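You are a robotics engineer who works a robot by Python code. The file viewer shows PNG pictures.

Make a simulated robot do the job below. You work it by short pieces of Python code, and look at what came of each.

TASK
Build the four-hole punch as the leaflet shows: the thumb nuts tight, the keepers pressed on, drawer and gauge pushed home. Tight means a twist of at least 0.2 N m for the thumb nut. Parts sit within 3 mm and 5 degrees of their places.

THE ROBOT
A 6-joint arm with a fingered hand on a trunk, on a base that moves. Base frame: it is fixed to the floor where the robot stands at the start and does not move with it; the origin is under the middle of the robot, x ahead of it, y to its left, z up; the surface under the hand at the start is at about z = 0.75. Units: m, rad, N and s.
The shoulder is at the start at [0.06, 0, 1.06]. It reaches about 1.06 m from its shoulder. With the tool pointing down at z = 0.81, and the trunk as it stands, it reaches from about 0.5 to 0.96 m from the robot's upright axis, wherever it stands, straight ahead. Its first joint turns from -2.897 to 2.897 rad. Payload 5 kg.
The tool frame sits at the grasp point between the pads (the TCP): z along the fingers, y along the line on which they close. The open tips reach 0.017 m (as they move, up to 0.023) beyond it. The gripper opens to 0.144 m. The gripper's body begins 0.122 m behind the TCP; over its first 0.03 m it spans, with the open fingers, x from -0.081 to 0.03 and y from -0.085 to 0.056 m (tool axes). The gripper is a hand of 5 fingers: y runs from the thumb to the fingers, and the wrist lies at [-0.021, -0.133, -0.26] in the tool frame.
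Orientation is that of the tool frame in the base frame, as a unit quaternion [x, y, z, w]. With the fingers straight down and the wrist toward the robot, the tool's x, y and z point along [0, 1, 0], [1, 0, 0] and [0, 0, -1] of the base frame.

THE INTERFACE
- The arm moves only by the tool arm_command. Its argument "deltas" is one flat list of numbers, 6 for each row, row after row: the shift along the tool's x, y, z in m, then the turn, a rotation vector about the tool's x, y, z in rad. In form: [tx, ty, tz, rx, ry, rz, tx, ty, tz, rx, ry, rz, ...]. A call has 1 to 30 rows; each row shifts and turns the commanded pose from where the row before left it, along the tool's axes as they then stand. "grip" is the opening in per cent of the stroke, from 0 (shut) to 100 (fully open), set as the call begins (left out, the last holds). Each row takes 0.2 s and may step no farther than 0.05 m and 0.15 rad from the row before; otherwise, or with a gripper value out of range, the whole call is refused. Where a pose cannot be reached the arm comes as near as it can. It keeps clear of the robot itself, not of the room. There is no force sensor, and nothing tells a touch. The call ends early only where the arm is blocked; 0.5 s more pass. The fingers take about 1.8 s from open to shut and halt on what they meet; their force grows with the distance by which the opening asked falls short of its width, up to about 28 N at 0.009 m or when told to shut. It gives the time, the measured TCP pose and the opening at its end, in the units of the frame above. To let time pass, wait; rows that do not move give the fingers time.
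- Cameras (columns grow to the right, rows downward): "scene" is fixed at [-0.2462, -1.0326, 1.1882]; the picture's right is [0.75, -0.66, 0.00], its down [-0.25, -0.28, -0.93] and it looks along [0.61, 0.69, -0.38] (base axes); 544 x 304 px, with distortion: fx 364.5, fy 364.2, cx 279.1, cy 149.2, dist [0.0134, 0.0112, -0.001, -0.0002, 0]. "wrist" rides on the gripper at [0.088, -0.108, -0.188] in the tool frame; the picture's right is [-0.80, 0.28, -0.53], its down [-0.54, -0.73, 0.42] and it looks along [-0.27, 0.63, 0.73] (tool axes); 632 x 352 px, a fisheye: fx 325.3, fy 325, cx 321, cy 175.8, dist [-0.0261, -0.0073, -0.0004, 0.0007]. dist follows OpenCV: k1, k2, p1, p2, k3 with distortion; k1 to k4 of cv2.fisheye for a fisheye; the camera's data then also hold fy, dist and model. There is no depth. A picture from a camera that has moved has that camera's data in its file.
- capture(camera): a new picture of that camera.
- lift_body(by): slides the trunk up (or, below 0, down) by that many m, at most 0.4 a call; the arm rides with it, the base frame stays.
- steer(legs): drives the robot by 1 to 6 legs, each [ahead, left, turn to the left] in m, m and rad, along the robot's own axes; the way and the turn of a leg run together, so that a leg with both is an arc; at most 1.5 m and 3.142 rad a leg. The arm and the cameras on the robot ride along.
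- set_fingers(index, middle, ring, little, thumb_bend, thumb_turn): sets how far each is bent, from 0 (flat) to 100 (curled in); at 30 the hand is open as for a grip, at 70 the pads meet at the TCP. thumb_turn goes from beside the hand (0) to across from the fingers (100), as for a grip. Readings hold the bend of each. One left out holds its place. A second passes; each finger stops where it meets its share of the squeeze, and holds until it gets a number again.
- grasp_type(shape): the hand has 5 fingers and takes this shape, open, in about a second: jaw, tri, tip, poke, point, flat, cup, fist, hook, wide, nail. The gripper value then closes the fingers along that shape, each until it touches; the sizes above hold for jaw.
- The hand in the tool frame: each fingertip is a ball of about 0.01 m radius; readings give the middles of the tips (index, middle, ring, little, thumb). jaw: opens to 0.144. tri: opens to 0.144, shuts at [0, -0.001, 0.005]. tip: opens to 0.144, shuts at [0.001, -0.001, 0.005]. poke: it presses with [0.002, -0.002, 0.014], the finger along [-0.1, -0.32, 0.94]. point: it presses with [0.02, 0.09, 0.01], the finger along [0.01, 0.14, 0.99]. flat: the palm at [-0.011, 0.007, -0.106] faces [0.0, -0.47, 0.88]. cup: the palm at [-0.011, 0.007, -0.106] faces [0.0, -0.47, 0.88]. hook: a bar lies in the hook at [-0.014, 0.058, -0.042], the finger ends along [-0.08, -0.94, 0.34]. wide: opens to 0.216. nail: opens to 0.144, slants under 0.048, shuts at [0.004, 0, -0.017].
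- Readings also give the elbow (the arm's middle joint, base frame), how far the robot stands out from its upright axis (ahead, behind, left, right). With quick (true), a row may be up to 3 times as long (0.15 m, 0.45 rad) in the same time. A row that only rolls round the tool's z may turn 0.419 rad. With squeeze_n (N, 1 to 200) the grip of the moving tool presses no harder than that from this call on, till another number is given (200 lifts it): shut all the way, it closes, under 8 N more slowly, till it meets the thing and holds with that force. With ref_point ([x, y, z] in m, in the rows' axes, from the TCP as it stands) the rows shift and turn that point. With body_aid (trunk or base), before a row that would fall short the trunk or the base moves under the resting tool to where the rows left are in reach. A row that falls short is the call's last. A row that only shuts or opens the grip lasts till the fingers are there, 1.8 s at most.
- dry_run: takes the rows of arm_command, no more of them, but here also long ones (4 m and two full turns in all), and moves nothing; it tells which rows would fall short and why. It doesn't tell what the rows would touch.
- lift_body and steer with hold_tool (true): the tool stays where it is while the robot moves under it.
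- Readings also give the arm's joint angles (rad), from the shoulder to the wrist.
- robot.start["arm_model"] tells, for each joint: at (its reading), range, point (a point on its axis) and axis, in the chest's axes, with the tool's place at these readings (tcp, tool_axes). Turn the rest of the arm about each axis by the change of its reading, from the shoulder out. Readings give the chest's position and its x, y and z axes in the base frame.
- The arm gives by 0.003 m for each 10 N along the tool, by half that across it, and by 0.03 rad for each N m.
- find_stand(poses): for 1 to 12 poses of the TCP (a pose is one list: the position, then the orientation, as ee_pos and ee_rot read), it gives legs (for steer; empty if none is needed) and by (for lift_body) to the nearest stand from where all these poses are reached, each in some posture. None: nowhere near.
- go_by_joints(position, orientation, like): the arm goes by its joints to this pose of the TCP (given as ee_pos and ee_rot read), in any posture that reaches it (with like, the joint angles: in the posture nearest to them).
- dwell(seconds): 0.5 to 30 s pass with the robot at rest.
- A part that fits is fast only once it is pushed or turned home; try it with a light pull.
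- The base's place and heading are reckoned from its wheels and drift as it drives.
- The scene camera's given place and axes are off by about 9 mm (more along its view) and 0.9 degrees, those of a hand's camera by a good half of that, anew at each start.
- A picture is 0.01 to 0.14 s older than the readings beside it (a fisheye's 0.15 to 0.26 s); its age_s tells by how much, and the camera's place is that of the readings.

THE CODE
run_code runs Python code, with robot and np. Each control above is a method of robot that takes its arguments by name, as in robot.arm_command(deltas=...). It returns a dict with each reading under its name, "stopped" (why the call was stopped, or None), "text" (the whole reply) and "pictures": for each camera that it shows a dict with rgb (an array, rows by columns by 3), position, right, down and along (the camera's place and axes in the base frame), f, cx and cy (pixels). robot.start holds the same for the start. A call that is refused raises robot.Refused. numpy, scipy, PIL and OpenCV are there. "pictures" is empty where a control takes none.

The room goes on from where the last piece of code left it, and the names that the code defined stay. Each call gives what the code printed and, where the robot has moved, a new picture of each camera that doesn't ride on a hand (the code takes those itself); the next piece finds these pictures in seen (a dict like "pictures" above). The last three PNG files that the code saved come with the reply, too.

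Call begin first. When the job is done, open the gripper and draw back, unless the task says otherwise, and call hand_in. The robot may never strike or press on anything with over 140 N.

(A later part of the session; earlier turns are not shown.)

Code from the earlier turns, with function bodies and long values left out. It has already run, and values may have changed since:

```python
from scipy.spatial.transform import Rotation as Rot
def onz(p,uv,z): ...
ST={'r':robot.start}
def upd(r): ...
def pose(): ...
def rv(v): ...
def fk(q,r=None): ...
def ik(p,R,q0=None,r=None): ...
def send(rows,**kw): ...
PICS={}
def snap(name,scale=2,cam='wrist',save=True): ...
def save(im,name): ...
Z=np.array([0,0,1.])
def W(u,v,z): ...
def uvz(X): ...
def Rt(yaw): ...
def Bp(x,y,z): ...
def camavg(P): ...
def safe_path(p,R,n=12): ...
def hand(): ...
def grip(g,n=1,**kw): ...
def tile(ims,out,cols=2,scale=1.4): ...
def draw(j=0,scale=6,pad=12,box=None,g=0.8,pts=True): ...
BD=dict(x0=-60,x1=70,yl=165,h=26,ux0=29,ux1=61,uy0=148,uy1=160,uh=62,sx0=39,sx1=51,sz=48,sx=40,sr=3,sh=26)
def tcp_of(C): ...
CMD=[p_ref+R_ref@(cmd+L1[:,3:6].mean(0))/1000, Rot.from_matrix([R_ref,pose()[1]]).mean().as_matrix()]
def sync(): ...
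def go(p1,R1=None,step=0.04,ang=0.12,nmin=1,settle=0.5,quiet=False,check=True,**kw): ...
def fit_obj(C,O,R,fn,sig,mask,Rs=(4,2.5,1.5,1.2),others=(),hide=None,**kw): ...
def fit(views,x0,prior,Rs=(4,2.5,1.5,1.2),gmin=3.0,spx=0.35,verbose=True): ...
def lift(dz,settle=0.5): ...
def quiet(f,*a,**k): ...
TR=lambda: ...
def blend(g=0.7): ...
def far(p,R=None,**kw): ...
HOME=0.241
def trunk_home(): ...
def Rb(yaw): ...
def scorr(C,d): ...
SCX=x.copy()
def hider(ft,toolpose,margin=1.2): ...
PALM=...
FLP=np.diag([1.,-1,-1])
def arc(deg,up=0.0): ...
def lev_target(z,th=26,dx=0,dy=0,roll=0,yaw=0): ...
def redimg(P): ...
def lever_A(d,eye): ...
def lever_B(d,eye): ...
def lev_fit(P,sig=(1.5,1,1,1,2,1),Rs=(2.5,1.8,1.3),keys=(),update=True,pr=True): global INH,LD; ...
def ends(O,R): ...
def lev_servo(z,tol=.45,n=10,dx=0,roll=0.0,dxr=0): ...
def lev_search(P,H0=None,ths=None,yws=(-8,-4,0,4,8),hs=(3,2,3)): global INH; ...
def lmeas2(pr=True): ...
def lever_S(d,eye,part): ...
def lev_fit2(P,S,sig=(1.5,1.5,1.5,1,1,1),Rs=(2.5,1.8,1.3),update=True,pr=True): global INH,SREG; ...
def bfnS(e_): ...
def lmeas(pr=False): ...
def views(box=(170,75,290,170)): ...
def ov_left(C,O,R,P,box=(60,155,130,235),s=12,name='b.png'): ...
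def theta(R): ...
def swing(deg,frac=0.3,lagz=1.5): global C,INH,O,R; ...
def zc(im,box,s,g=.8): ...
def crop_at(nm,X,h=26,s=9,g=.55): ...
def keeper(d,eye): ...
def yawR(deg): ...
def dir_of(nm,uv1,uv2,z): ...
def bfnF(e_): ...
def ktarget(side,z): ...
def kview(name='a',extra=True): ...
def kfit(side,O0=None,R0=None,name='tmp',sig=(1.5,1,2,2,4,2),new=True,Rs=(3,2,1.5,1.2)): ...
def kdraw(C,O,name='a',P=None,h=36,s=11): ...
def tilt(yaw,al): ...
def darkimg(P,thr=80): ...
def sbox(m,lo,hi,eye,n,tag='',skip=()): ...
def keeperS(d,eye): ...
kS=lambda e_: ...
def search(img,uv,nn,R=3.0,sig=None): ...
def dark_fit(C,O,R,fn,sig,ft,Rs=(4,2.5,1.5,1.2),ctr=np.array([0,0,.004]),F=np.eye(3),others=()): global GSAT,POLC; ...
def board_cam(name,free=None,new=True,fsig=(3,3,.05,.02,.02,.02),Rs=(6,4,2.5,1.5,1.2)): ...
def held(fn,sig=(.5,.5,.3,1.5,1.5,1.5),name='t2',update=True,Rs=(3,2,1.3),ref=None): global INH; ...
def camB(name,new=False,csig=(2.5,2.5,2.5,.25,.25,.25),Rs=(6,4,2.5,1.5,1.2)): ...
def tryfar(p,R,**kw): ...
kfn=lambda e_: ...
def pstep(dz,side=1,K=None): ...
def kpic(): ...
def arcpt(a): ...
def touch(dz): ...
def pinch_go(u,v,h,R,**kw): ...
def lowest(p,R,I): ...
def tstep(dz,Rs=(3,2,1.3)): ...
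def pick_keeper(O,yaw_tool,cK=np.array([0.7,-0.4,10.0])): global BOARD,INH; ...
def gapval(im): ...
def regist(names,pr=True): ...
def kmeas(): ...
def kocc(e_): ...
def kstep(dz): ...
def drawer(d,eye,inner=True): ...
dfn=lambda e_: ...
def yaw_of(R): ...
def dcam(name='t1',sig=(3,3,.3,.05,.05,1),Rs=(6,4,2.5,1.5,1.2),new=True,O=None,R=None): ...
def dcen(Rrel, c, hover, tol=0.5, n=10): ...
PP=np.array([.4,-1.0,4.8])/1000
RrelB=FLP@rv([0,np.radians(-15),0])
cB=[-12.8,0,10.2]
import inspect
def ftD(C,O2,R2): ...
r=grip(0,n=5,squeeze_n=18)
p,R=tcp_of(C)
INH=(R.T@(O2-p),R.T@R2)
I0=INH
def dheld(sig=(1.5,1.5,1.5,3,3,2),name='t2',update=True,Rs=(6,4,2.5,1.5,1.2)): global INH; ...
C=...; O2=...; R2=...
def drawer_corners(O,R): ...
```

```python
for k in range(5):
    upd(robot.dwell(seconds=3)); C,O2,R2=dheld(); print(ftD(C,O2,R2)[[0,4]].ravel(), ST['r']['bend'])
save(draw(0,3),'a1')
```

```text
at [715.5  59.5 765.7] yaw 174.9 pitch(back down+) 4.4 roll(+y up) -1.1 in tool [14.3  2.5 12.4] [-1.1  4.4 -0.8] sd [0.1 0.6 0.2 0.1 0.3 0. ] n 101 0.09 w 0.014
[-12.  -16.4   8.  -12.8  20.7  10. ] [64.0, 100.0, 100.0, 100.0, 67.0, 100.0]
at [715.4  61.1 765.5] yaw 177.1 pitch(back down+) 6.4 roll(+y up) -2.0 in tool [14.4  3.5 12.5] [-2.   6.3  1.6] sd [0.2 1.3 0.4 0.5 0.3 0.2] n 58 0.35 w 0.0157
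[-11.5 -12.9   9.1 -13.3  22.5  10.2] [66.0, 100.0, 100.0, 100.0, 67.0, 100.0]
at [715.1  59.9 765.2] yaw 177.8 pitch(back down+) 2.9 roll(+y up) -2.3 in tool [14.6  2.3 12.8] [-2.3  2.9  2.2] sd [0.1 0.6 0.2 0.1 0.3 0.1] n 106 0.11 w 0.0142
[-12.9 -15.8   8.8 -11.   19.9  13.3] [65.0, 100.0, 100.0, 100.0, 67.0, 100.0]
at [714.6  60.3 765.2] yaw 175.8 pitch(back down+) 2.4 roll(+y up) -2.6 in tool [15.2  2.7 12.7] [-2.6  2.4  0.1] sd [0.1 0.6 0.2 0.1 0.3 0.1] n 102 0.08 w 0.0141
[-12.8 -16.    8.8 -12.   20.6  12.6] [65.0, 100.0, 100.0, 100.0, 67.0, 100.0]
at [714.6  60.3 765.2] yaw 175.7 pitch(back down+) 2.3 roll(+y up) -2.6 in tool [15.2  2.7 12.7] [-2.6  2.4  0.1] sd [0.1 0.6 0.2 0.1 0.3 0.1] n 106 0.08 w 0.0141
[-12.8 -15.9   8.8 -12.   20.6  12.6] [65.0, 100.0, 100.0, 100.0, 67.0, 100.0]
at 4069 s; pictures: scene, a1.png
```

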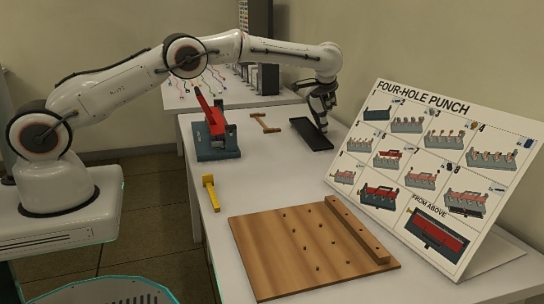

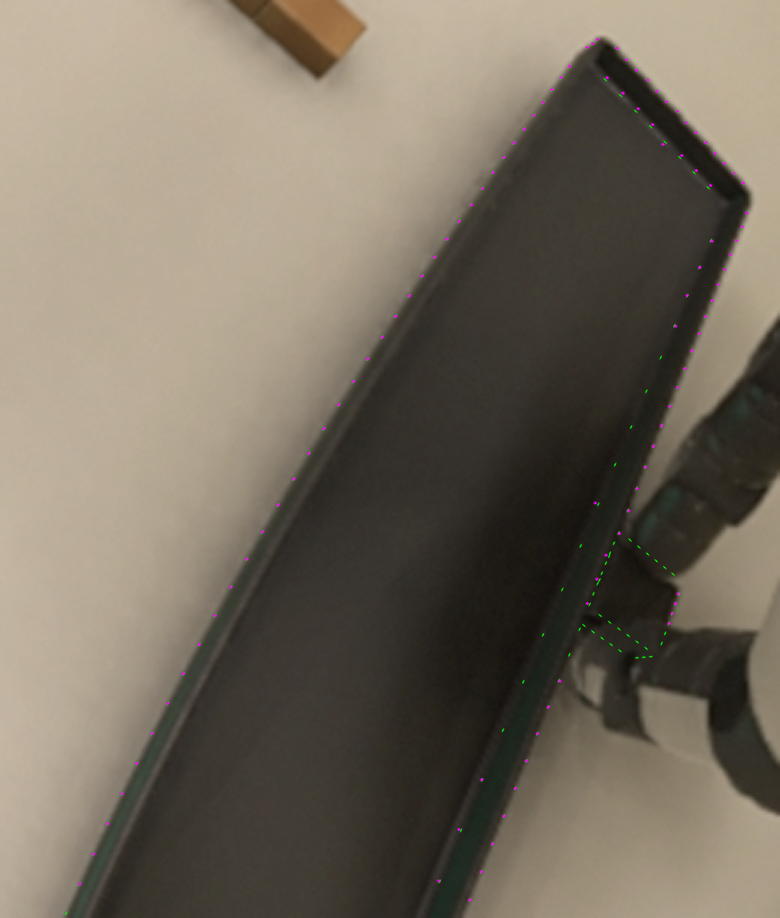

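```python
r=grip(0,n=3,squeeze_n=10); print(r['gripper_width'])
for k in range(5):
    upd(robot.dwell(seconds=2)); C,O2,R2=dheld(); print(ftD(C,O2,R2)[[0,4]].ravel(), ST['r']['bend'])
```

```text
0.014
at [712.9  62.6 766. ] yaw 173.8 pitch(back down+) -1.1 roll(+y up) 1.4 in tool [16.5  4.7 11.2] [ 1.4 -1.  -1.9] sd [0.3 1.2 0.6 0.3 0.5 0.1] n 41 0.48 w 0.0
[-12.4  -6.2   9.6 -13.7  13.7  11. ] [68.0, 93.0, 95.0, 96.0, 70.0, 100.0]
at [713.2  64.8 765.7] yaw 173.5 pitch(back down+) -1.5 roll(+y up) 2.1 in tool [16.5  6.9 11.5] [ 2.1 -1.5 -2.2] sd [0.3 1.1 0.5 0.3 0.5 0.1] n 43 0.39 w 0.0
[-12.1  -0.8   9.5 -14.7  15.2  10.9] [69.0, 100.0, 100.0, 100.0, 70.0, 100.0]
at [713.7  66.8 765.2] yaw 173.2 pitch(back down+) -1.6 roll(+y up) 2.5 in tool [16.3  8.9 12.2] [ 2.5 -1.5 -2.4] sd [0.3 1.1 0.4 0.3 0.5 0.1] n 48 0.40 w 0.0
[-11.8   1.3  10.  -14.5  17.3  11.3] [69.0, 100.0, 100.0, 100.0, 70.0, 100.0]
at [714.4  68.7 764.3] yaw 173.1 pitch(back down+) -1.4 roll(+y up) 2.7 in tool [15.9 10.9 13.1] [ 2.7 -1.4 -2.6] sd [0.3 1.1 0.4 0.2 0.5 0.1] n 54 0.49 w 0.0
[-11.3   3.3  10.6 -14.   19.3  12. ] [69.0, 100.0, 100.0, 100.0, 70.0, 100.0]
at [715.2  69.9 762.8] yaw 173.2 pitch(back down+) -1.1 roll(+y up) 2.4 in tool [15.8 12.2 14.8] [ 2.4 -1.2 -2.5] sd [0.3 1.  0.4 0.3 0.5 0.1] n 55 0.45 w 0.0
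[-10.8   4.7  12.1 -13.5  20.6  13.5] [69.0, 100.0, 100.0, 100.0, 70.0, 100.0]
at 4080 s; pictures: scene
```

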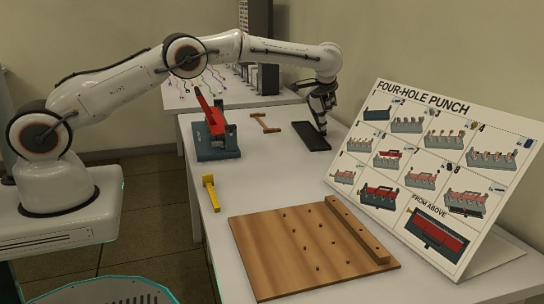

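```python
grip(20,n=4,squeeze_n=10); lift(0.01)
C,O2,R2=dcam(sig=(6,6,.3,.05,.05,3),Rs=(12,8,6,4,2.5,1.5,1.2)); print(dcam.x, uvz(O2)*1000, yaw_of(R2), len(fit.last[4][0]), np.median(np.abs(fit.last[4][0]))); save(draw(0,3),'a1')
```

```text
[-0.794 -0.096  0.614  0.001 -0.009 -2.809] [714.522  55.569 754.396] 172.28413183174857 112 0.10169233637713071
at 4083 s; pictures: scene, a1.png
```

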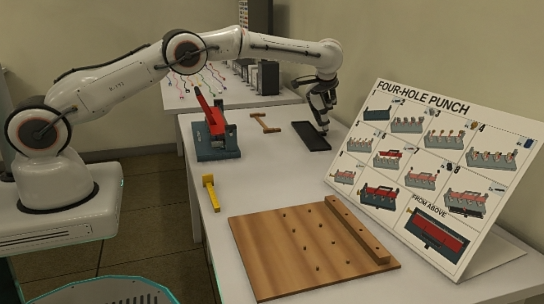

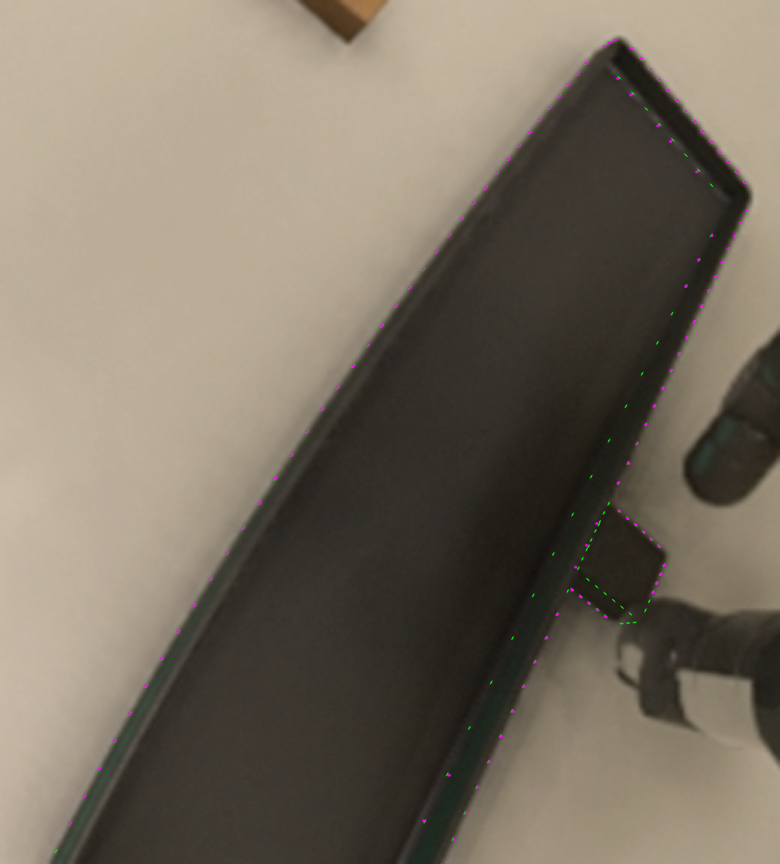

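```python
OD=W(0.7145,0.0556,0.7538); RD=yawR(172.3)
lift(0.05)
r=upd(robot.grasp_type(shape='nail'))
ims=[]
for g in (30,24,20,16,12,6):
    r=grip(g,n=3,squeeze_n=10); ft=np.array(r['fingertips'])*1000; print(g,r['gripper_width'],ft[[0,4]].round(1).ravel(),r['bend'])
    if g in(24,16):
        P=snap('n%d'%g,save=False); ims.append(zc(P['rgb'],(250,150,430,330),4,.6))
S=snap('s',cam='scene',save=False); ims.append(zc(S['rgb'],(290,70,350,130),12,.7))
tile(ims,'a1',3,.8)
```

```text
30 0.0431 [  3.1  32.1 -15.8   2.1 -32.4 -18. ] [69.0, 93.0, 95.0, 96.0, 48.0, 100.0]
24 0.0346 [  2.8  28.2 -16.1   2.9 -29.1 -16.9] [71.0, 93.0, 95.0, 96.0, 48.0, 100.0]
20 0.0289 [  3.2  25.5 -16.3   3.5 -26.4 -18.1] [71.0, 93.0, 95.0, 96.0, 48.0, 100.0]
16 0.0225 [  3.9  22.3 -15.6   3.2 -23.  -18.1] [72.0, 93.0, 95.0, 96.0, 49.0, 100.0]
12 0.0181 [  3.5  18.6 -17.1   2.4 -20.2 -18.7] [73.0, 93.0, 95.0, 96.0, 50.0, 100.0]
6 0.0084 [  5.4  15.4 -15.7   2.7 -15.2 -18. ] [74.0, 93.0, 95.0, 96.0, 54.0, 100.0]
at 4095 s; pictures: scene, a1.png
```

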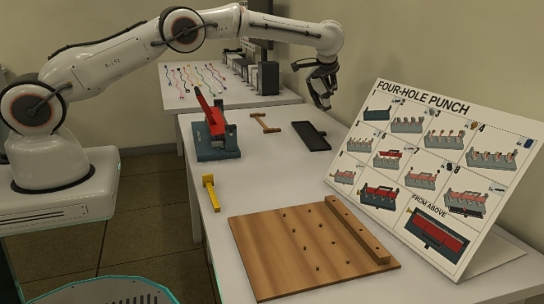

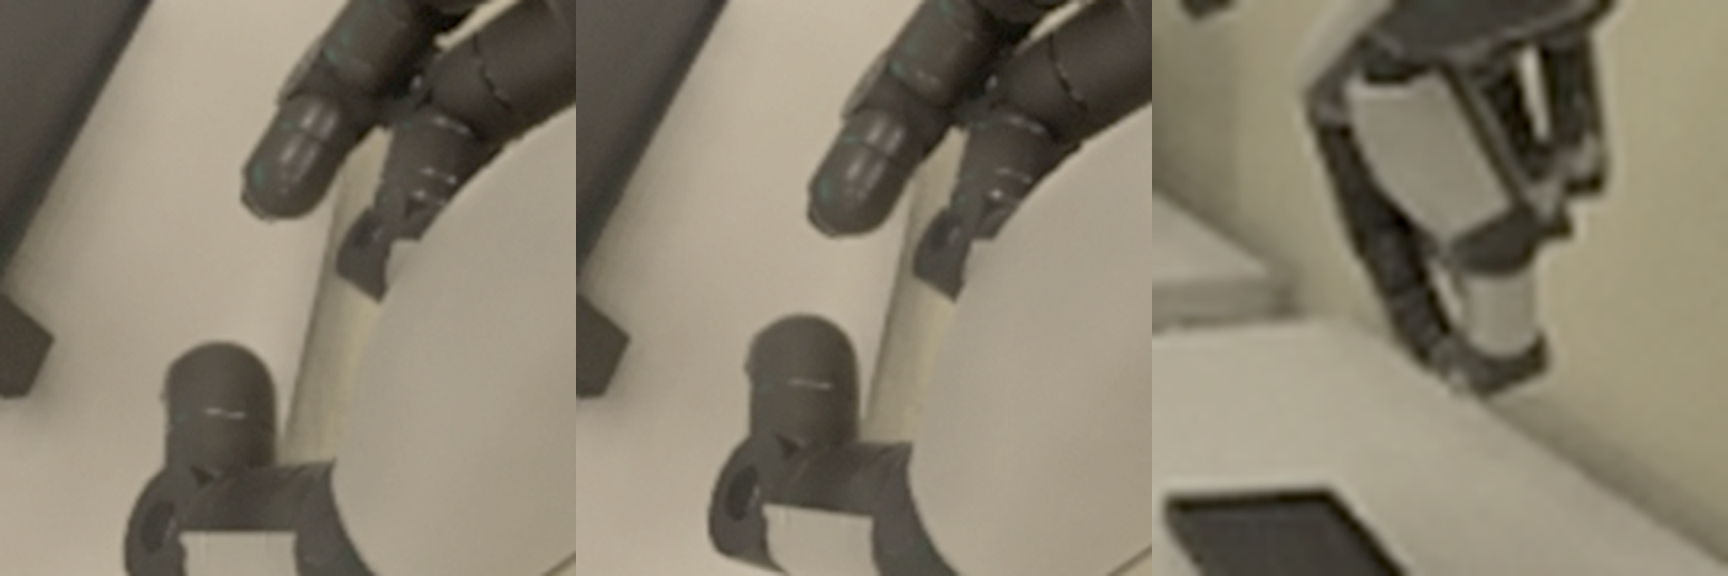

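```python
r=upd(robot.grasp_type(shape='tip')); grip(20,n=4,squeeze_n=10)
RrelB2=RrelB@rv([np.radians(-2),0,0])
C,O2,R2=dcam(); print(ftD(C,O2,R2)[[0,4]].ravel(),dcam.x.round(2))
lift(-0.055); d=dcen(RrelB2,cB,0.010,tol=.6,n=6)
C,O2,R2=dcam(); print(ftD(C,O2,R2)[[0,4]].ravel(),dcam.x.round(2))
```

```text
[-10.5 -26.   81.1 -12.4  24.5  83.1] [ 0.15 -0.12  0.3   0.01 -0.01  0.07]
d [ 0.73 -1.07 -6.4 ] [ 1.53 -1.05 -2.2 ]
d [-0.52 -0.6  -0.7 ] [-0.03  0.11 -0.  ]
d [0.44 0.27 0.06] [-0.02  0.09  0.  ]
[-12.3 -25.2  19.6 -12.2  25.5  19.8] [ 0.58 -0.    0.62 -0.01 -0.01  0.01]
at 4103 s; pictures: scene
```

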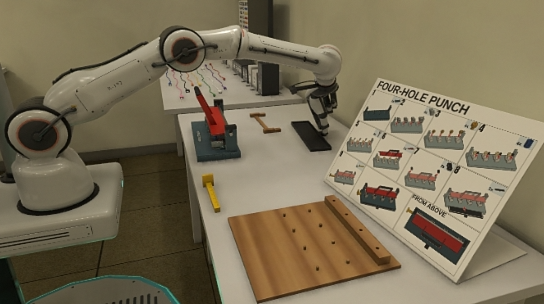

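```python
lift(-0.007); grip(15,n=3,squeeze_n=10)
C,O2,R2=dcam(); print(ftD(C,O2,R2)[[0,4]].ravel(),dcam.x.round(2))
for k in range(3):
    lift(-0.0015); C,O2,R2=dcam(); print(ftD(C,O2,R2)[[0,4]].ravel(),dcam.x.round(2))
r=grip(0,n=1,squeeze_n=10); r=grip(0,n=5); print(r['gripper_width'])
C,O2,R2=dcam(); print(ftD(C,O2,R2)[[0,4]].ravel(),dcam.x.round(2))
p,R=tcp_of(C); INH=(R.T@(O2-p),R.T@R2); I0=INH
```

```text
[-13.  -21.8  12.4 -13.3  20.8  13. ] [-0.15  0.56  0.65 -0.01 -0.01 -0.08]
[-12.7 -21.5  11.4 -12.9  21.1  11.9] [ 0.21  0.42  0.92 -0.02 -0.   -0.07]
[-12.4 -21.3  10.  -12.6  21.3  10.5] [ 0.65  0.05  0.61  0.01 -0.   -0.07]
[-12.6 -21.2   9.2 -13.1  21.8  10.1] [ 0.47  0.47 -0.02  0.02 -0.01  0.11]
0.0184
[-11.8 -17.5   9.7 -12.5  19.6   9.3] [0.45 2.07 0.4  0.02 0.   0.1 ]
at 4112 s; pictures: scene
```

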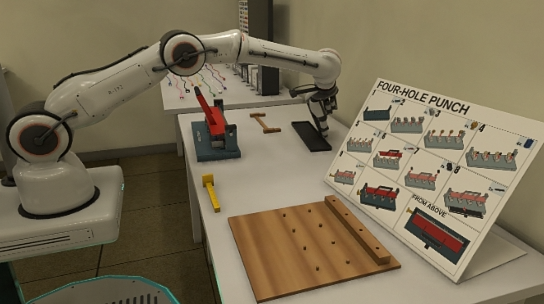

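```python
S=scorr(seen['scene'],SCX); print('leaflet corner',uvz(onz(S,np.array([[324,181.]]),0.7537)[0]), 'board corners',[uvz(x).round(3) for x in onz(S,np.array([[228.5,217.5],[326,197]]),0.765)])
lift(0.0025); C,O2,R2=dheld()
CEN=np.array([0.03575,0,0])
def dmove(uc,vc,yaw,dz=0,step=.012,ang=.06):
    # move the held drawer so that its centre gets to (uc,vc) at this yaw (planar move)
    O=CMD[0]+CMD[1]@INH[0]; R=CMD[1]@INH[1]; c=O+R@CEN; dy=(yaw-yaw_of(R)+180)%360-180; Rz=rv([0,0,np.radians(dy)])
    c2=W(uc,vc,c[2]+dz); return go(c2+Rz@(CMD[0]-c),Rz@CMD[1],step=step,ang=ang,quiet=True)
print(uvz(O2+R2@CEN))
dmove(0.66,0.0,172); C,O2,R2=dheld(); print(ftD(C,O2,R2)[[0,4]].ravel())
dmove(0.62,-0.05,165); C,O2,R2=dheld(); print(ftD(C,O2,R2)[[0,4]].ravel())
```

```text
leaflet corner [ 0.582 -0.27   0.754] board corners [array([ 0.3  , -0.379,  0.765]), array([ 0.541, -0.367,  0.765])]
at [714.3  55.  756.8] yaw 172.7 pitch(back down+) 0.3 roll(+y up) 0.3 in tool [15.  -1.3 11.3] [0.3 0.4 0.1] sd [0.1 0.5 0.2 0.1 0.2 0.1] n 97 0.05 w 0.0163
[0.679 0.06  0.757]
at [695.2  -3.7 754.8] yaw 170.7 pitch(back down+) -0.5 roll(+y up) 0.2 in tool [15.2 -1.3 11.2] [ 0.2 -0.3 -1.3] sd [0.1 0.4 0.2 0.1 0.2 0. ] n 102 0.08 w 0.0158
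[-11.2 -18.6  10.4 -13.   20.4  10.4]
at [655.5 -59.  754.6] yaw 166.8 pitch(back down+) -0.2 roll(+y up) 0.4 in tool [14.6 -1.  11.7] [0.4 0.3 0.4] sd [0.1 0.7 0.2 0.1 0.3 0.1] n 96 0.07 w 0.016
[-12.  -17.7   9.6 -13.1  20.6  10. ]
at 4117 s; pictures: scene
```

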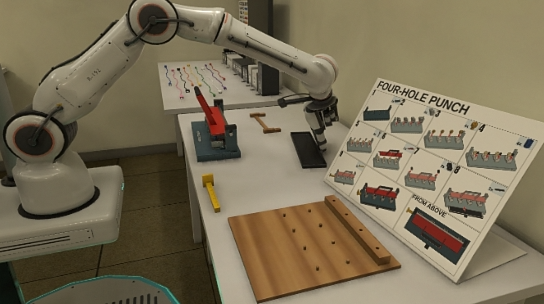

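```python
lift(0.0015)
for yw in (140,110,85):
    dmove(0.61,-0.045,yw); C,O2,R2=dheld(); print(ftD(C,O2,R2)[[0,4]].ravel(), np.array(ST['r']['joint angles']).round(2),TR())
```

```text
go err [ 2.  -0.   5.9] [-0.08 -0.29 -0.31]
at [635.7 -70.2 759.3] yaw 142.2 pitch(back down+) 0.2 roll(+y up) -3.7 in tool [15.2 -5.2 13. ] [-3.5  0.1  2.9] sd [0.2 0.3 0.4 0.2 0.4 0.1] n 37 0.41 w 0.0131
[-10.8 -15.   11.4 -12.3   6.   14.9] [ 0.    0.53  0.    1.59  0.64  0.59 -1.72] [-0.334, 0.256]
Traceback (most recent call last):
  File "code348", line 3, in <module>
    dmove(0.61,-0.045,yw); C,O2,R2=dheld(); print(ftD(C,O2,R2)[[0,4]].ravel(), np.array(ST['r']['joint angles']).round(2),TR())
    ~~~~~^^^^^^^^^^^^^^^^
  File "code347", line 7, in dmove
    c2=W(uc,vc,c[2]+dz); return go(c2+Rz@(CMD[0]-c),Rz@CMD[1],step=step,ang=ang,quiet=True)
                                ~~^^^^^^^^^^^^^^^^^^^^^^^^^^^^^^^^^^^^^^^^^^^^^^^^^^^^^^^^^
  File "code34", line 10, in go
    if e_>0.001 or q5<0.3: raise RuntimeError('path bad %s %s %s %s'%(e_,q5,j,q))
                           ^^^^^^^^^^^^^^^^^^^^^^^^^^^^^^^^^^^^^^^^^^^^^^^^^^^^^^
RuntimeError: path bad 0.0 0.28 0.24 [-0.114  0.453  0.     1.725 -0.409  0.297 -0.061]
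at 4121 s; pictures: scene
```

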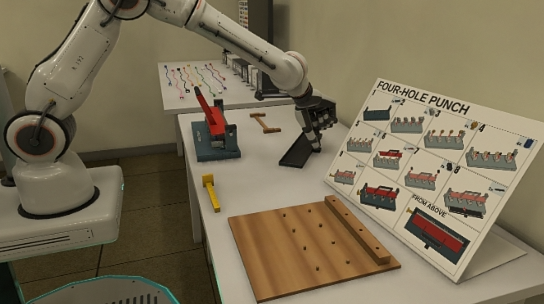

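```python
upd(robot.dwell(seconds=1)); print((pose()[0]-CMD[0])*1000)
INH=I0; C,O2,R2=dheld(sig=(3,3,3,4,4,4),Rs=(14,10,6,4,2.5,1.5,1.2)); print(ftD(C,O2,R2)[[0,4]].ravel()); save(draw(0,2),'a1'); snap('a2'); hand()
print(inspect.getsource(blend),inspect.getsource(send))
```

```text
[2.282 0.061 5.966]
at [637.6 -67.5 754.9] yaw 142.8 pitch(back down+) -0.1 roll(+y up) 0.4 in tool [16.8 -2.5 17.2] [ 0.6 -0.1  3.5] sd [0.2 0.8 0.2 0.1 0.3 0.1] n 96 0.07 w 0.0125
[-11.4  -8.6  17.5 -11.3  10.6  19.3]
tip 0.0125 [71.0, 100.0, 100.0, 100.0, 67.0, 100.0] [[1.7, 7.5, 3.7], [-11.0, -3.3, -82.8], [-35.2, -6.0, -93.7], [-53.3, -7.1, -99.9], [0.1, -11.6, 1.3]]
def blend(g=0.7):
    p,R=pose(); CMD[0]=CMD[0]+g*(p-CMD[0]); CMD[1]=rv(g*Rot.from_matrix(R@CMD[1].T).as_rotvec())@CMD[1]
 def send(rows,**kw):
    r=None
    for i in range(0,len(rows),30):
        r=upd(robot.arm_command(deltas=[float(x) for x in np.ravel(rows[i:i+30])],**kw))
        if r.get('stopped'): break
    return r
at 4122 s; pictures: scene, a1.png, a2.png
```

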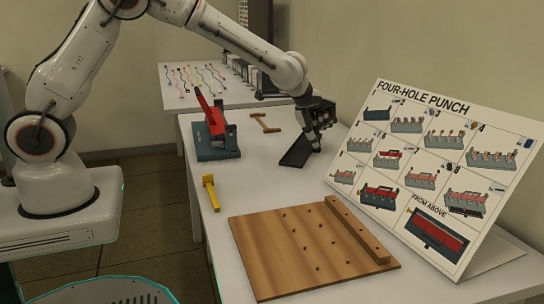

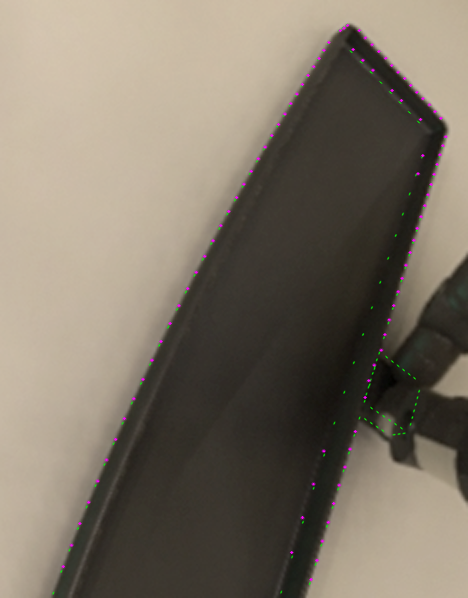

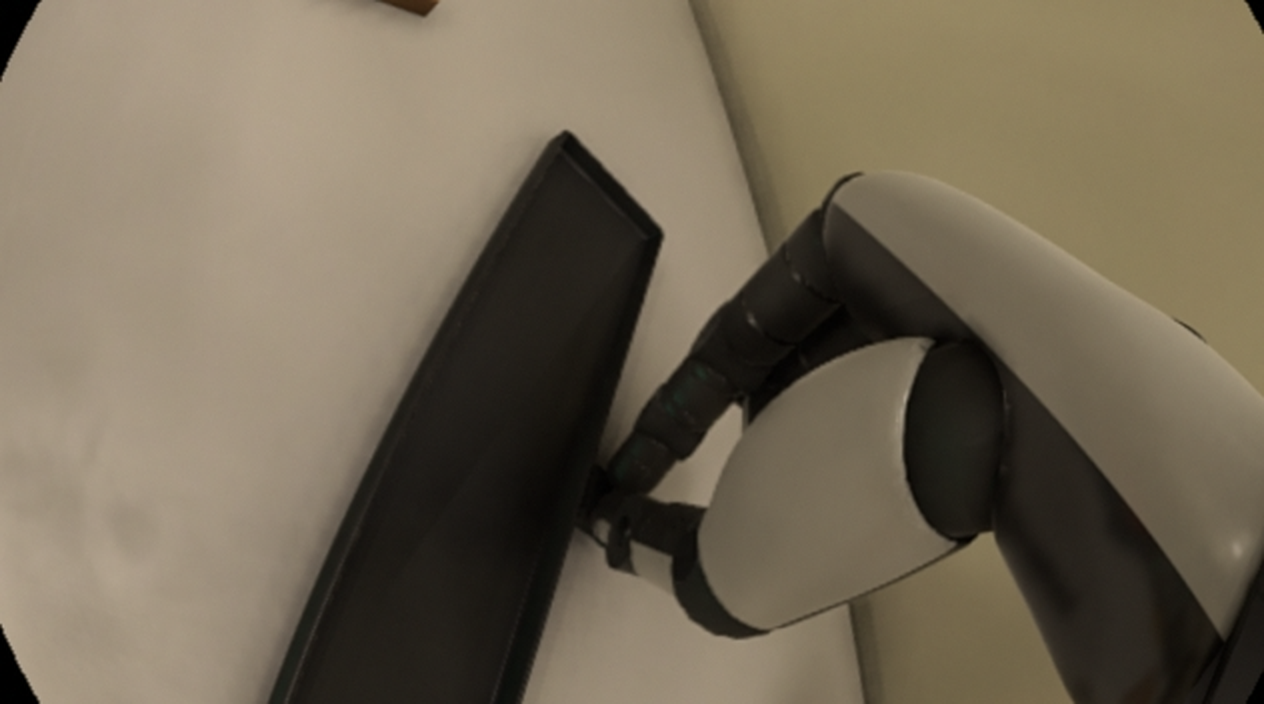

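```python
lift(0.04); grip(20,n=4,squeeze_n=10)
OD=O2.copy(); OD[2]=0.7538; RD=yawR(yaw_of(R2))
C,O2,R2=dcam(sig=(6,6,.3,.05,.05,3),Rs=(12,8,6,4,2.5,1.5,1.2)); print(dcam.x, uvz(O2)*1000, yaw_of(R2), len(fit.last[4][0]), np.median(np.abs(fit.last[4][0])))
OD=O2.copy(); OD[2]=0.7538; RD=yawR(yaw_of(R2))
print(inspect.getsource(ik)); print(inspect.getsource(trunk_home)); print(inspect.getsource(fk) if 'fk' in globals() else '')
```

```text
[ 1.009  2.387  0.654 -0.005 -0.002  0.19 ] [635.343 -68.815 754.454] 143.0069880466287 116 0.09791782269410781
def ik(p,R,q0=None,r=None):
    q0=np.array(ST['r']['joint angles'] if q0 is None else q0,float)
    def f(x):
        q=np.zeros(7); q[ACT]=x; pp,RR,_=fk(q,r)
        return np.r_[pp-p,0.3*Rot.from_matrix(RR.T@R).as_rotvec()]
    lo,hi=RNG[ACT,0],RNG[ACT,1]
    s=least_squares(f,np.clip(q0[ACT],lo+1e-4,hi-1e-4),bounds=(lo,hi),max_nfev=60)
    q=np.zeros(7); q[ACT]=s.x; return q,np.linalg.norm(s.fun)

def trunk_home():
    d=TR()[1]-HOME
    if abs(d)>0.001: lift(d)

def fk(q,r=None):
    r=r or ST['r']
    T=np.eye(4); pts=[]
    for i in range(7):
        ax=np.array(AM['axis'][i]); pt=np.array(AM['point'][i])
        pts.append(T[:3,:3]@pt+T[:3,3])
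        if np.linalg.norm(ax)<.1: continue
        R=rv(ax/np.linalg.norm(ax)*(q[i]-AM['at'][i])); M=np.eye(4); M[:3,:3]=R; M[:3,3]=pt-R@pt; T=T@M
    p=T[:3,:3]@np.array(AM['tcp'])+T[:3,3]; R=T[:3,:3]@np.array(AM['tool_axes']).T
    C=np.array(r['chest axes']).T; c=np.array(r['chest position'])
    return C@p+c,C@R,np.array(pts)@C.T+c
at 4125 s; pictures: scene
```

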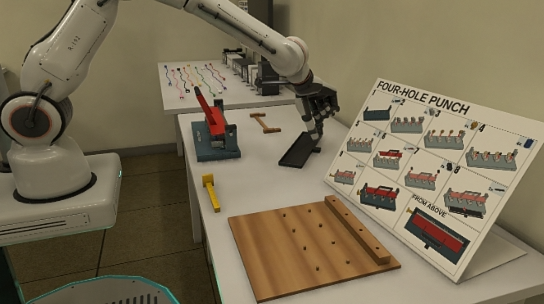

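```python
def rshift(dz):
    r=dict(ST['r']); r['chest position']=list(np.array(r['chest position'])+Z*dz); return r
print(TR(),HOME,ST['r']['chest position'])
for lean in (-15,0,10):
  for dz in (0,-0.06,-0.12):
    r_=rshift(dz+TR()[1]-HOME); q=np.array(ST['r']['joint angles']); out=[]
    for yw in (143,120,100,80,60,40,20,-4):
        R_=yawR(yw); O_=W(0.61,-0.045,0.7538)-R_@CEN; Rg=R_@FLP@rv([0,np.radians(lean),0]); pg=O_+R_@np.array(cB)/1000-Rg@PP
        q,e_=ik(pg,Rg,q,r_); out.append('%.2f/%.2f/%.2f%s'%(q[4],q[5],q[6],'!' if e_>.001 else ''))
    print(lean,dz,' '.join(out))
```

```text
[-0.374, 0.216] 0.241 [-0.1724, -0.0837, 0.9628]
-15 0 0.61/0.63/-1.76 0.22/0.33/-0.89 -0.71/0.38/0.30 -1.05/0.68/0.79 -1.13/1.02/0.99 -1.16/1.37/1.09 -1.18/1.73/1.14 -1.29/2.21/1.12
-15 -0.06 0.46/0.74/-1.65 0.10/0.47/-0.84 -0.58/0.51/0.10 -0.95/0.78/0.61 -1.09/1.12/0.84 -1.16/1.47/0.96 -1.23/1.85/1.01 -1.42/2.39/0.94
-15 -0.12 0.34/0.86/-1.57 0.01/0.62/-0.82 -0.53/0.65/-0.04 -0.89/0.90/0.45 -1.07/1.23/0.70 -1.19/1.59/0.83 -1.31/1.99/0.86 -1.67/2.67/0.64
0 0 0.45/1.02/-1.68 0.50/0.64/-1.22 0.20/0.38/-0.50 -0.61/0.40/0.61 -0.99/0.67/1.18 -1.09/1.00/1.41 -1.10/1.34/1.54 -1.12/1.76/1.63
0 -0.06 0.36/1.13/-1.62 0.37/0.75/-1.13 0.09/0.52/-0.46 -0.52/0.53/0.43 -0.90/0.78/1.00 -1.05/1.11/1.27 -1.11/1.45/1.42 -1.18/1.89/1.51
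0 -0.12 0.27/1.25/-1.57 0.26/0.88/-1.07 0.00/0.67/-0.45 -0.48/0.68/0.31 -0.85/0.90/0.84 -1.03/1.22/1.13 -1.14/1.58/1.29 -1.27/2.05/1.36
10 0 0.37/1.28/-1.64 0.55/0.85/-1.30 0.58/0.51/-0.88 0.02/0.27/0.11 -0.91/0.42/1.30 -1.11/0.76/1.67 -1.13/1.11/1.83 -1.13/1.54/1.92
10 -0.06 0.30/1.39/-1.60 0.44/0.95/-1.22 0.41/0.62/-0.75 -0.05/0.42/0.10 -0.75/0.54/1.05 -1.03/0.86/1.49 -1.11/1.22/1.69 -1.16/1.66/1.80
10 -0.12 0.22/1.51/-1.56 0.34/1.07/-1.16 0.28/0.75/-0.67 -0.11/0.58/0.08 -0.66/0.68/0.87 -0.97/0.98/1.32 -1.10/1.34/1.55 -1.21/1.79/1.67
at 4125 s; pictures: none, as the robot has not moved
```

```python
lift(0.02)
r=upd(robot.lift_body(by=-0.135,hold_tool=True)); print(r['stopped'],TR()); upd(robot.dwell(seconds=.5)); sync()
RrelB0=FLP@rv([np.radians(-1),0,0])
Rg=RD@RrelB0; far(OD+RD@np.array(cB)/1000+Z*0.035-Rg@PP,Rg,step=.02,ang=.06)
d=dcen(RrelB0,cB,0.012,tol=.6,n=6); print(TR())
C,O2,R2=dcam(); print(ftD(C,O2,R2)[[0,4]].ravel(),dcam.x.round(2))
```

```text
None [-0.259, 0.331]
go err [-1.8 -3.8 -1.1] [ 0.27 -0.1  -0.18]
d [  2.06   1.46 -21.03] [-0.23  0.19  0.15]
d [-0.26 -0.59 -1.1 ] [-0.22  0.03  0.11]
d [-0.23  0.1  -0.56] [-0.29  0.05  0.1 ]
[-0.259, 0.331]
[-13.4 -24.6  22.2 -13.2  24.6  23.2] [-1.16 -0.33  1.13  0.01 -0.01 -0.06]
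at 4135 s; pictures: scene
```

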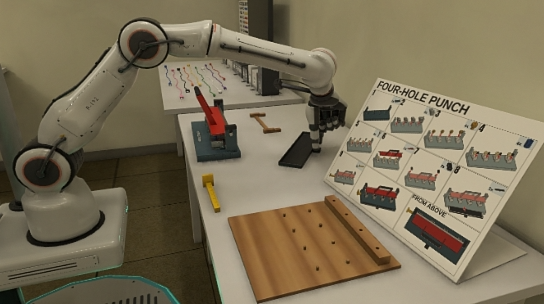

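```python
lift(-0.009); grip(15,n=3,squeeze_n=10)
C,O2,R2=dcam(); print(ftD(C,O2,R2)[[0,4]].ravel(),dcam.x.round(2))
for k in range(3):
    lift(-0.0015); C,O2,R2=dcam(); print(ftD(C,O2,R2)[[0,4]].ravel(),dcam.x.round(2))
r=grip(0,n=1,squeeze_n=10); r=grip(0,n=5); print(r['gripper_width'])
C,O2,R2=dcam(); print(ftD(C,O2,R2)[[0,4]].ravel(),dcam.x.round(2))
p,R=tcp_of(C); INH=(R.T@(O2-p),R.T@R2); I0=INH
lift(0.003); C,O2,R2=dheld(); print(ftD(C,O2,R2)[[0,4]].ravel())
```

```text
[-12.9 -22.8  12.3 -13.9  20.7  13.2] [-1.91  0.96  0.57  0.04 -0.01 -0.08]
[-12.3 -22.6  11.2 -13.5  20.4  11.7] [-0.41  0.89  0.89  0.01 -0.01 -0.07]
[-12.9 -21.9   9.6 -14.1  21.1  10.2] [-0.77 -0.48  1.09  0.   -0.01 -0.  ]
[-12.8 -22.2   8.3 -13.9  20.9   8.8] [-1.32  0.4   0.64  0.02 -0.01  0.08]
0.015
[-13.3 -19.    9.  -13.6  18.7   9.7] [-1.1   0.6   0.86  0.01 -0.01  0.36]
at [636.1 -68.8 757.9] yaw 143.5 pitch(back down+) 1.2 roll(+y up) 0.3 in tool [13.5 -1.6 13.5] [0.3 1.3 0.1] sd [0.1 0.2 0.2 0.1 0.3 0. ] n 100 0.08 w 0.0149
[-13.3 -19.5   8.5 -13.5  18.2   8.9]
at 4145 s; pictures: scene
```

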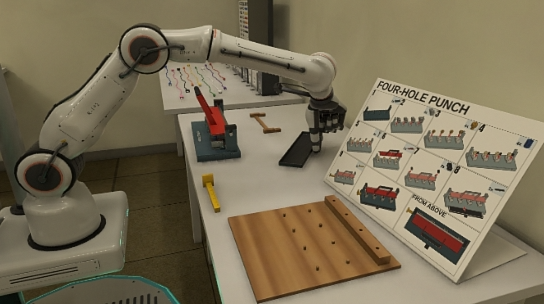

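```python
def turn_to(yaws,uc=0.61,vc=-0.045,zt=0.759):
    for yw in yaws:
        dmove(uc,vc,yw,ang=.05); C,O2,R2=dheld(); f=ftD(C,O2,R2)[[0,4]]; print('   ',f.ravel(), np.array(ST['r']['joint angles'])[4:].round(2),TR())
        if f[:,2].max()>12.5 or np.median(np.abs(fit.last[4][0]))>.25: print('grip doubtful'); return False
        if abs(O2[2]-zt)>0.0015: lift(zt-O2[2])
    return True
lift(0.002)
turn_to((130,115,100,85,70))
```

```text
at [632.5 -71.1 759.1] yaw 128.9 pitch(back down+) 2.7 roll(+y up) 0.3 in tool [13.5 -1.  13.8] [ 0.3  2.7 -1.2] sd [0.1 0.3 0.2 0.1 0.3 0. ] n 103 0.07 w 0.0155
    [-13.1 -19.3   8.4 -13.3  19.1   8.3] [ 0.35  0.97 -1.33] [-0.25, 0.34]
at [624.3 -77.2 759.7] yaw 115.0 pitch(back down+) 2.7 roll(+y up) 0.4 in tool [13.6 -0.8 13.8] [ 0.5  2.8 -1.3] sd [0.  0.3 0.2 0.1 0.3 0. ] n 104 0.06 w 0.0156
    [-13.1 -19.1   8.5 -13.4  19.3   8.2] [ 0.31  0.76 -1.  ] [-0.25, 0.34]
at [615.3 -79.2 759.8] yaw 101.3 pitch(back down+) 3.0 roll(+y up) 0.3 in tool [13.3 -1.5 13.8] [ 0.3  2.9 -0.4] sd [0.1 0.3 0.2 0.1 0.3 0. ] n 100 0.09 w 0.0157
    [-13.1 -19.5   8.4 -12.8  18.9   8.2] [ 0.08  0.6  -0.5 ] [-0.25, 0.34]
at [604.6 -79.  758.3] yaw 84.9 pitch(back down+) 1.5 roll(+y up) 0.3 in tool [13.7 -1.3 13.5] [ 0.5  1.3 -0.5] sd [0.1 0.2 0.2 0.1 0.3 0. ] n 101 0.08 w 0.0157
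    [-13.2 -19.4   8.5 -13.   19.    8.3] [-0.37  0.56  0.19] [-0.25, 0.34]
at [596.6 -77.  759. ] yaw 70.3 pitch(back down+) 2.3 roll(+y up) 0.3 in tool [13.4 -1.4 13.9] [ 0.5  2.2 -0.1] sd [0.1 0.2 0.2 0.1 0.3 0. ] n 104 0.08 w 0.0157
    [-13.3 -19.4   8.7 -13.2  18.2   9.1] [-0.74  0.7   0.71] [-0.25, 0.34]
at 4157 s; pictures: scene
```

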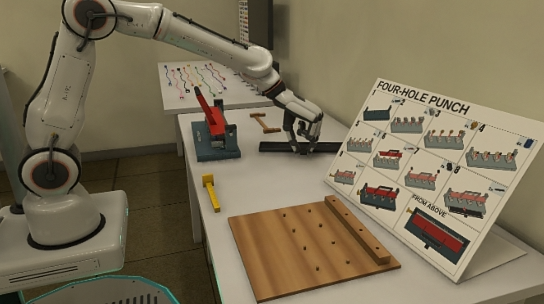

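```python
turn_to((55,40,25,10,-3.8))
```

```text
at [588.5 -73.8 758.4] yaw 55.0 pitch(back down+) 1.6 roll(+y up) 0.2 in tool [13.6 -1.5 13.7] [ 0.6  1.4 -0.2] sd [0.1 0.2 0.2 0.1 0.3 0. ] n 104 0.09 w 0.0157
    [-13.3 -19.5   8.7 -13.3  18.1   9.1] [-0.96  0.93  1.03] [-0.25, 0.34]
at [582.4 -66.4 758.6] yaw 40.3 pitch(back down+) 1.6 roll(+y up) 0.2 in tool [13.7 -1.6 13.7] [0.4 1.5 0. ] sd [0.1 0.2 0.2 0.1 0.3 0. ] n 102 0.08 w 0.0157
    [-13.4 -19.5   8.6 -12.5  18.9   9. ] [-1.06  1.18  1.21] [-0.25, 0.34]
at [576.9 -59.2 759.1] yaw 25.1 pitch(back down+) 2.3 roll(+y up) 0.3 in tool [13.5 -1.5 14. ] [0.5 2.4 0.1] sd [0.1 0.2 0.2 0.1 0.3 0. ] n 99 0.06 w 0.0157
    [-13.4 -19.4   8.7 -13.1  18.7   9.3] [-1.13  1.46  1.33] [-0.25, 0.34]
at [574.5 -49.6 757.2] yaw 10.2 pitch(back down+) 0.9 roll(+y up) 0.1 in tool [13.8 -1.5 13.7] [0.3 0.7 0.1] sd [0.1 0.2 0.2 0.1 0.3 0. ] n 99 0.08 w 0.0157
    [-13.5 -19.4   8.8 -13.2  18.6   9.4] [-1.19  1.74  1.39] [-0.25, 0.34]
at [572.3 -40.7 758.8] yaw -3.9 pitch(back down+) 2.7 roll(+y up) 0.1 in tool [13.5 -1.6 14.4] [ 0.2  2.7 -0.1] sd [0.1 0.2 0.2 0.1 0.3 0. ] n 104 0.08 w 0.0156
    [-13.4 -19.6   9.  -13.1  18.9   9. ] [-1.26  2.01  1.42] [-0.252, 0.338]
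at 4169 s; pictures: scene
```

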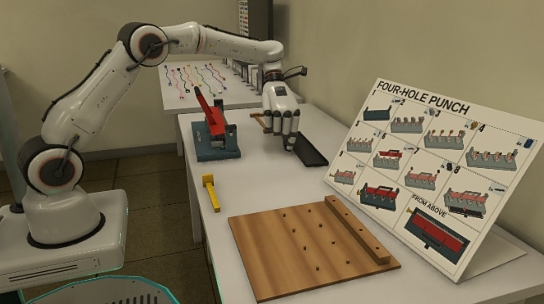

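```python
lift(-0.004); C,O2,R2=dheld()
grip(14,n=3,squeeze_n=4); grip(20,n=3); lift(0.03)
OD=O2.copy(); OD[2]=0.7538; RD=yawR(yaw_of(R2))
C,O2,R2=dcam(sig=(4,4,.3,.05,.05,2)); print(dcam.x, uvz(O2)*1000, yaw_of(R2), len(fit.last[4][0]), np.median(np.abs(fit.last[4][0])))
OD=O2.copy(); OD[2]=0.7538; RD=yawR(yaw_of(R2))
lift(0.06); print(TR()); print([k for k in PICS if k.startswith('gs')])
```

```text
at [573.7 -40.  755.6] yaw -4.2 pitch(back down+) 0.3 roll(+y up) 0.0 in tool [14.1 -1.5 13.9] [ 0.1  0.4 -0.5] sd [0.1 0.2 0.2 0.1 0.3 0. ] n 98 0.07 w 0.0156
[-0.181 -1.628  1.215 -0.036 -0.007 -0.087] [573.427 -41.566 755.015] -4.336223690766422 109 0.11972969027427913
[-0.338, 0.252]
['gs0', 'gs1', 'gs2', 'gs3', 'gs4', 'gs5', 'gs6', 'gs8']
at 4176 s; pictures: scene
```

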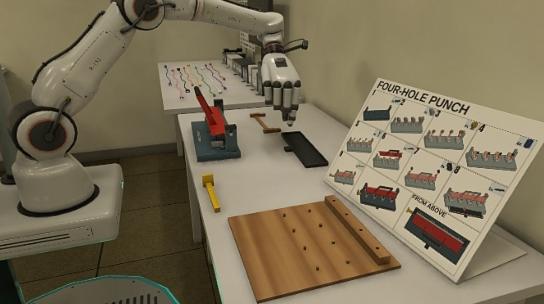

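```python
far(W(0.56,-0.04,1.02),Rb(-45)); far(W(0.56,-0.02,1.04),Rb(0)); print(TR(), np.array(ST['r']['joint angles']).round(2))
r=upd(robot.steer(legs=[[-0.06,0,0]])); print(r['stopped'],r['robot x, y, heading'],r['stands out']); upd(robot.dwell(seconds=.5)); sync()
r=upd(robot.grasp_type(shape='tri'))
for g in (30,22,18,14): r=grip(g,n=3,squeeze_n=10); hand()
print(BD)
```

```text
go err [-0.7  3.6 -1.6] [-0.32 -0.17 -0.11]
go err [-0.5 -0.7 -0.7] [ 0.16 -0.04  0.13]
[-0.338, 0.252] [-0.23  0.15  0.    1.44 -0.5   1.09  0.06]
None [-0.2271, -0.0596, -0.417] [0.748, 0.319, 0.319, 0.319]
tri 0.0429 [58.0, 58.0, 95.0, 96.0, 59.0, 100.0] [[12.7, 31.3, 4.6], [-12.7, 32.1, 5.6], [-35.0, -10.6, -78.1], [-51.0, -12.4, -88.2], [0.2, -32.6, 4.3]]
tri 0.0299 [61.0, 61.0, 95.0, 96.0, 62.0, 100.0] [[12.3, 26.4, 6.9], [-12.6, 25.7, 5.1], [-35.4, -10.0, -79.2], [-51.0, -11.9, -87.4], [0.2, -26.3, 3.6]]
tri 0.0259 [63.0, 63.0, 95.0, 96.0, 63.0, 100.0] [[11.7, 23.0, 6.1], [-11.1, 24.0, 5.9], [-36.4, -9.8, -79.1], [-52.6, -11.1, -87.7], [0.7, -23.5, 4.5]]
tri 0.0217 [64.0, 64.0, 95.0, 96.0, 64.0, 100.0] [[11.6, 20.3, 5.8], [-12.9, 19.3, 5.6], [-35.5, -10.1, -78.2], [-51.7, -11.7, -87.8], [0.5, -21.5, 3.2]]
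{'x0': np.float64(-60.17410587160158), 'x1': np.float64(69.90168338521306), 'yl': np.float64(165.40537828282794), 'h': np.float64(21.66319335973066), 'ux0': np.float64(28.447739990711383), 'ux1': np.float64(61.875845366584386), 'uy0': np.float64(146.88698695806895), 'uy1': np.float64(158.40129578656988), 'uh': np.float64(68.07125896091227), 'sx0': np.float64(39.10822363449616), 'sx1': np.float64(51.150609838115855), 'sz': np.float64(49.09243018411491), 'sx': np.float64(41.17028391799271), 'sr': np.float64(2.0758512887189133), 'sh': np.float64(26.079840604156427), 'ri': np.float64(13.999203523150141), 'ro': np.float64(16.886750079285353), 'rz': np.float64(3.2164078644501375), 'rh': np.float64(2.5813589738159206), 'front': 0}
at 4190 s; pictures: scene
```

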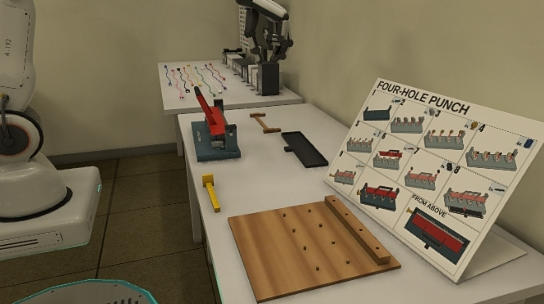

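```python
for P_ in (Bp(-150,0,230),Bp(-150,0,60),Bp(-150,0,5),Bp(-150,100,5),Bp(-150,-120,5),Bp(-150,-200,5)): print(uvz(P_), safe_path(P_,Rb(0),10)[:3], safe_path(P_,Rb(0),10)[3].round(2))
```

```text
[0.195 0.126 1.007] (np.float64(0.0), np.float64(1.06), np.float64(0.1)) [-0.95 -0.37  0.    2.05 -0.98  1.36  0.79]
[0.195 0.126 0.837] (np.float64(0.0), np.float64(0.87), np.float64(0.14)) [-0.95 -0.25  0.    2.38 -1.04  0.93  1.27]
[0.195 0.126 0.782] (np.float64(0.0), np.float64(0.78), np.float64(0.17)) [-0.95 -0.15  0.    2.44 -1.14  0.8   1.49]
[0.201 0.226 0.782] (np.float64(0.0), np.float64(0.86), np.float64(0.16)) [-1.08  0.09  0.    2.19 -1.13  0.91  1.53]
[0.187 0.006 0.782] (np.float64(0.0311), np.float64(0.65), np.float64(0.17)) [-0.67 -0.35  0.    2.57 -0.94  0.73  1.09]
[ 0.183 -0.074  0.782] (np.float64(0.0584), np.float64(0.56), np.float64(0.17)) [-0.33 -0.42  0.    2.57 -0.61  0.66  0.54]
at 4190 s; pictures: none, as the robot has not moved
```

```python
far(Bp(-155,0,260),Rb(0)); far(Bp(-155,0,120),Rb(0)); snap('f0',save=False); far(Bp(-150,0,10),Rb(0)); snap('f1'); far(Bp(-130,90,10),Rb(0)); snap('f2'); print(TR())
```

```text
go err [-2.  -0.5  0.4] [ 0.16 -0.04  0.03]
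go err [0.1 2.  0.1] [-0.06  0.1   0.29]
go err [ 0.6 -1.8 -0.7] [-0.06  0.1   0.29]
go err [ 2.  -3.3 -1.6] [-0.12  0.2  -0.38]
[-0.338, 0.252]
at 4198 s; pictures: scene, f1.png, f2.png
```

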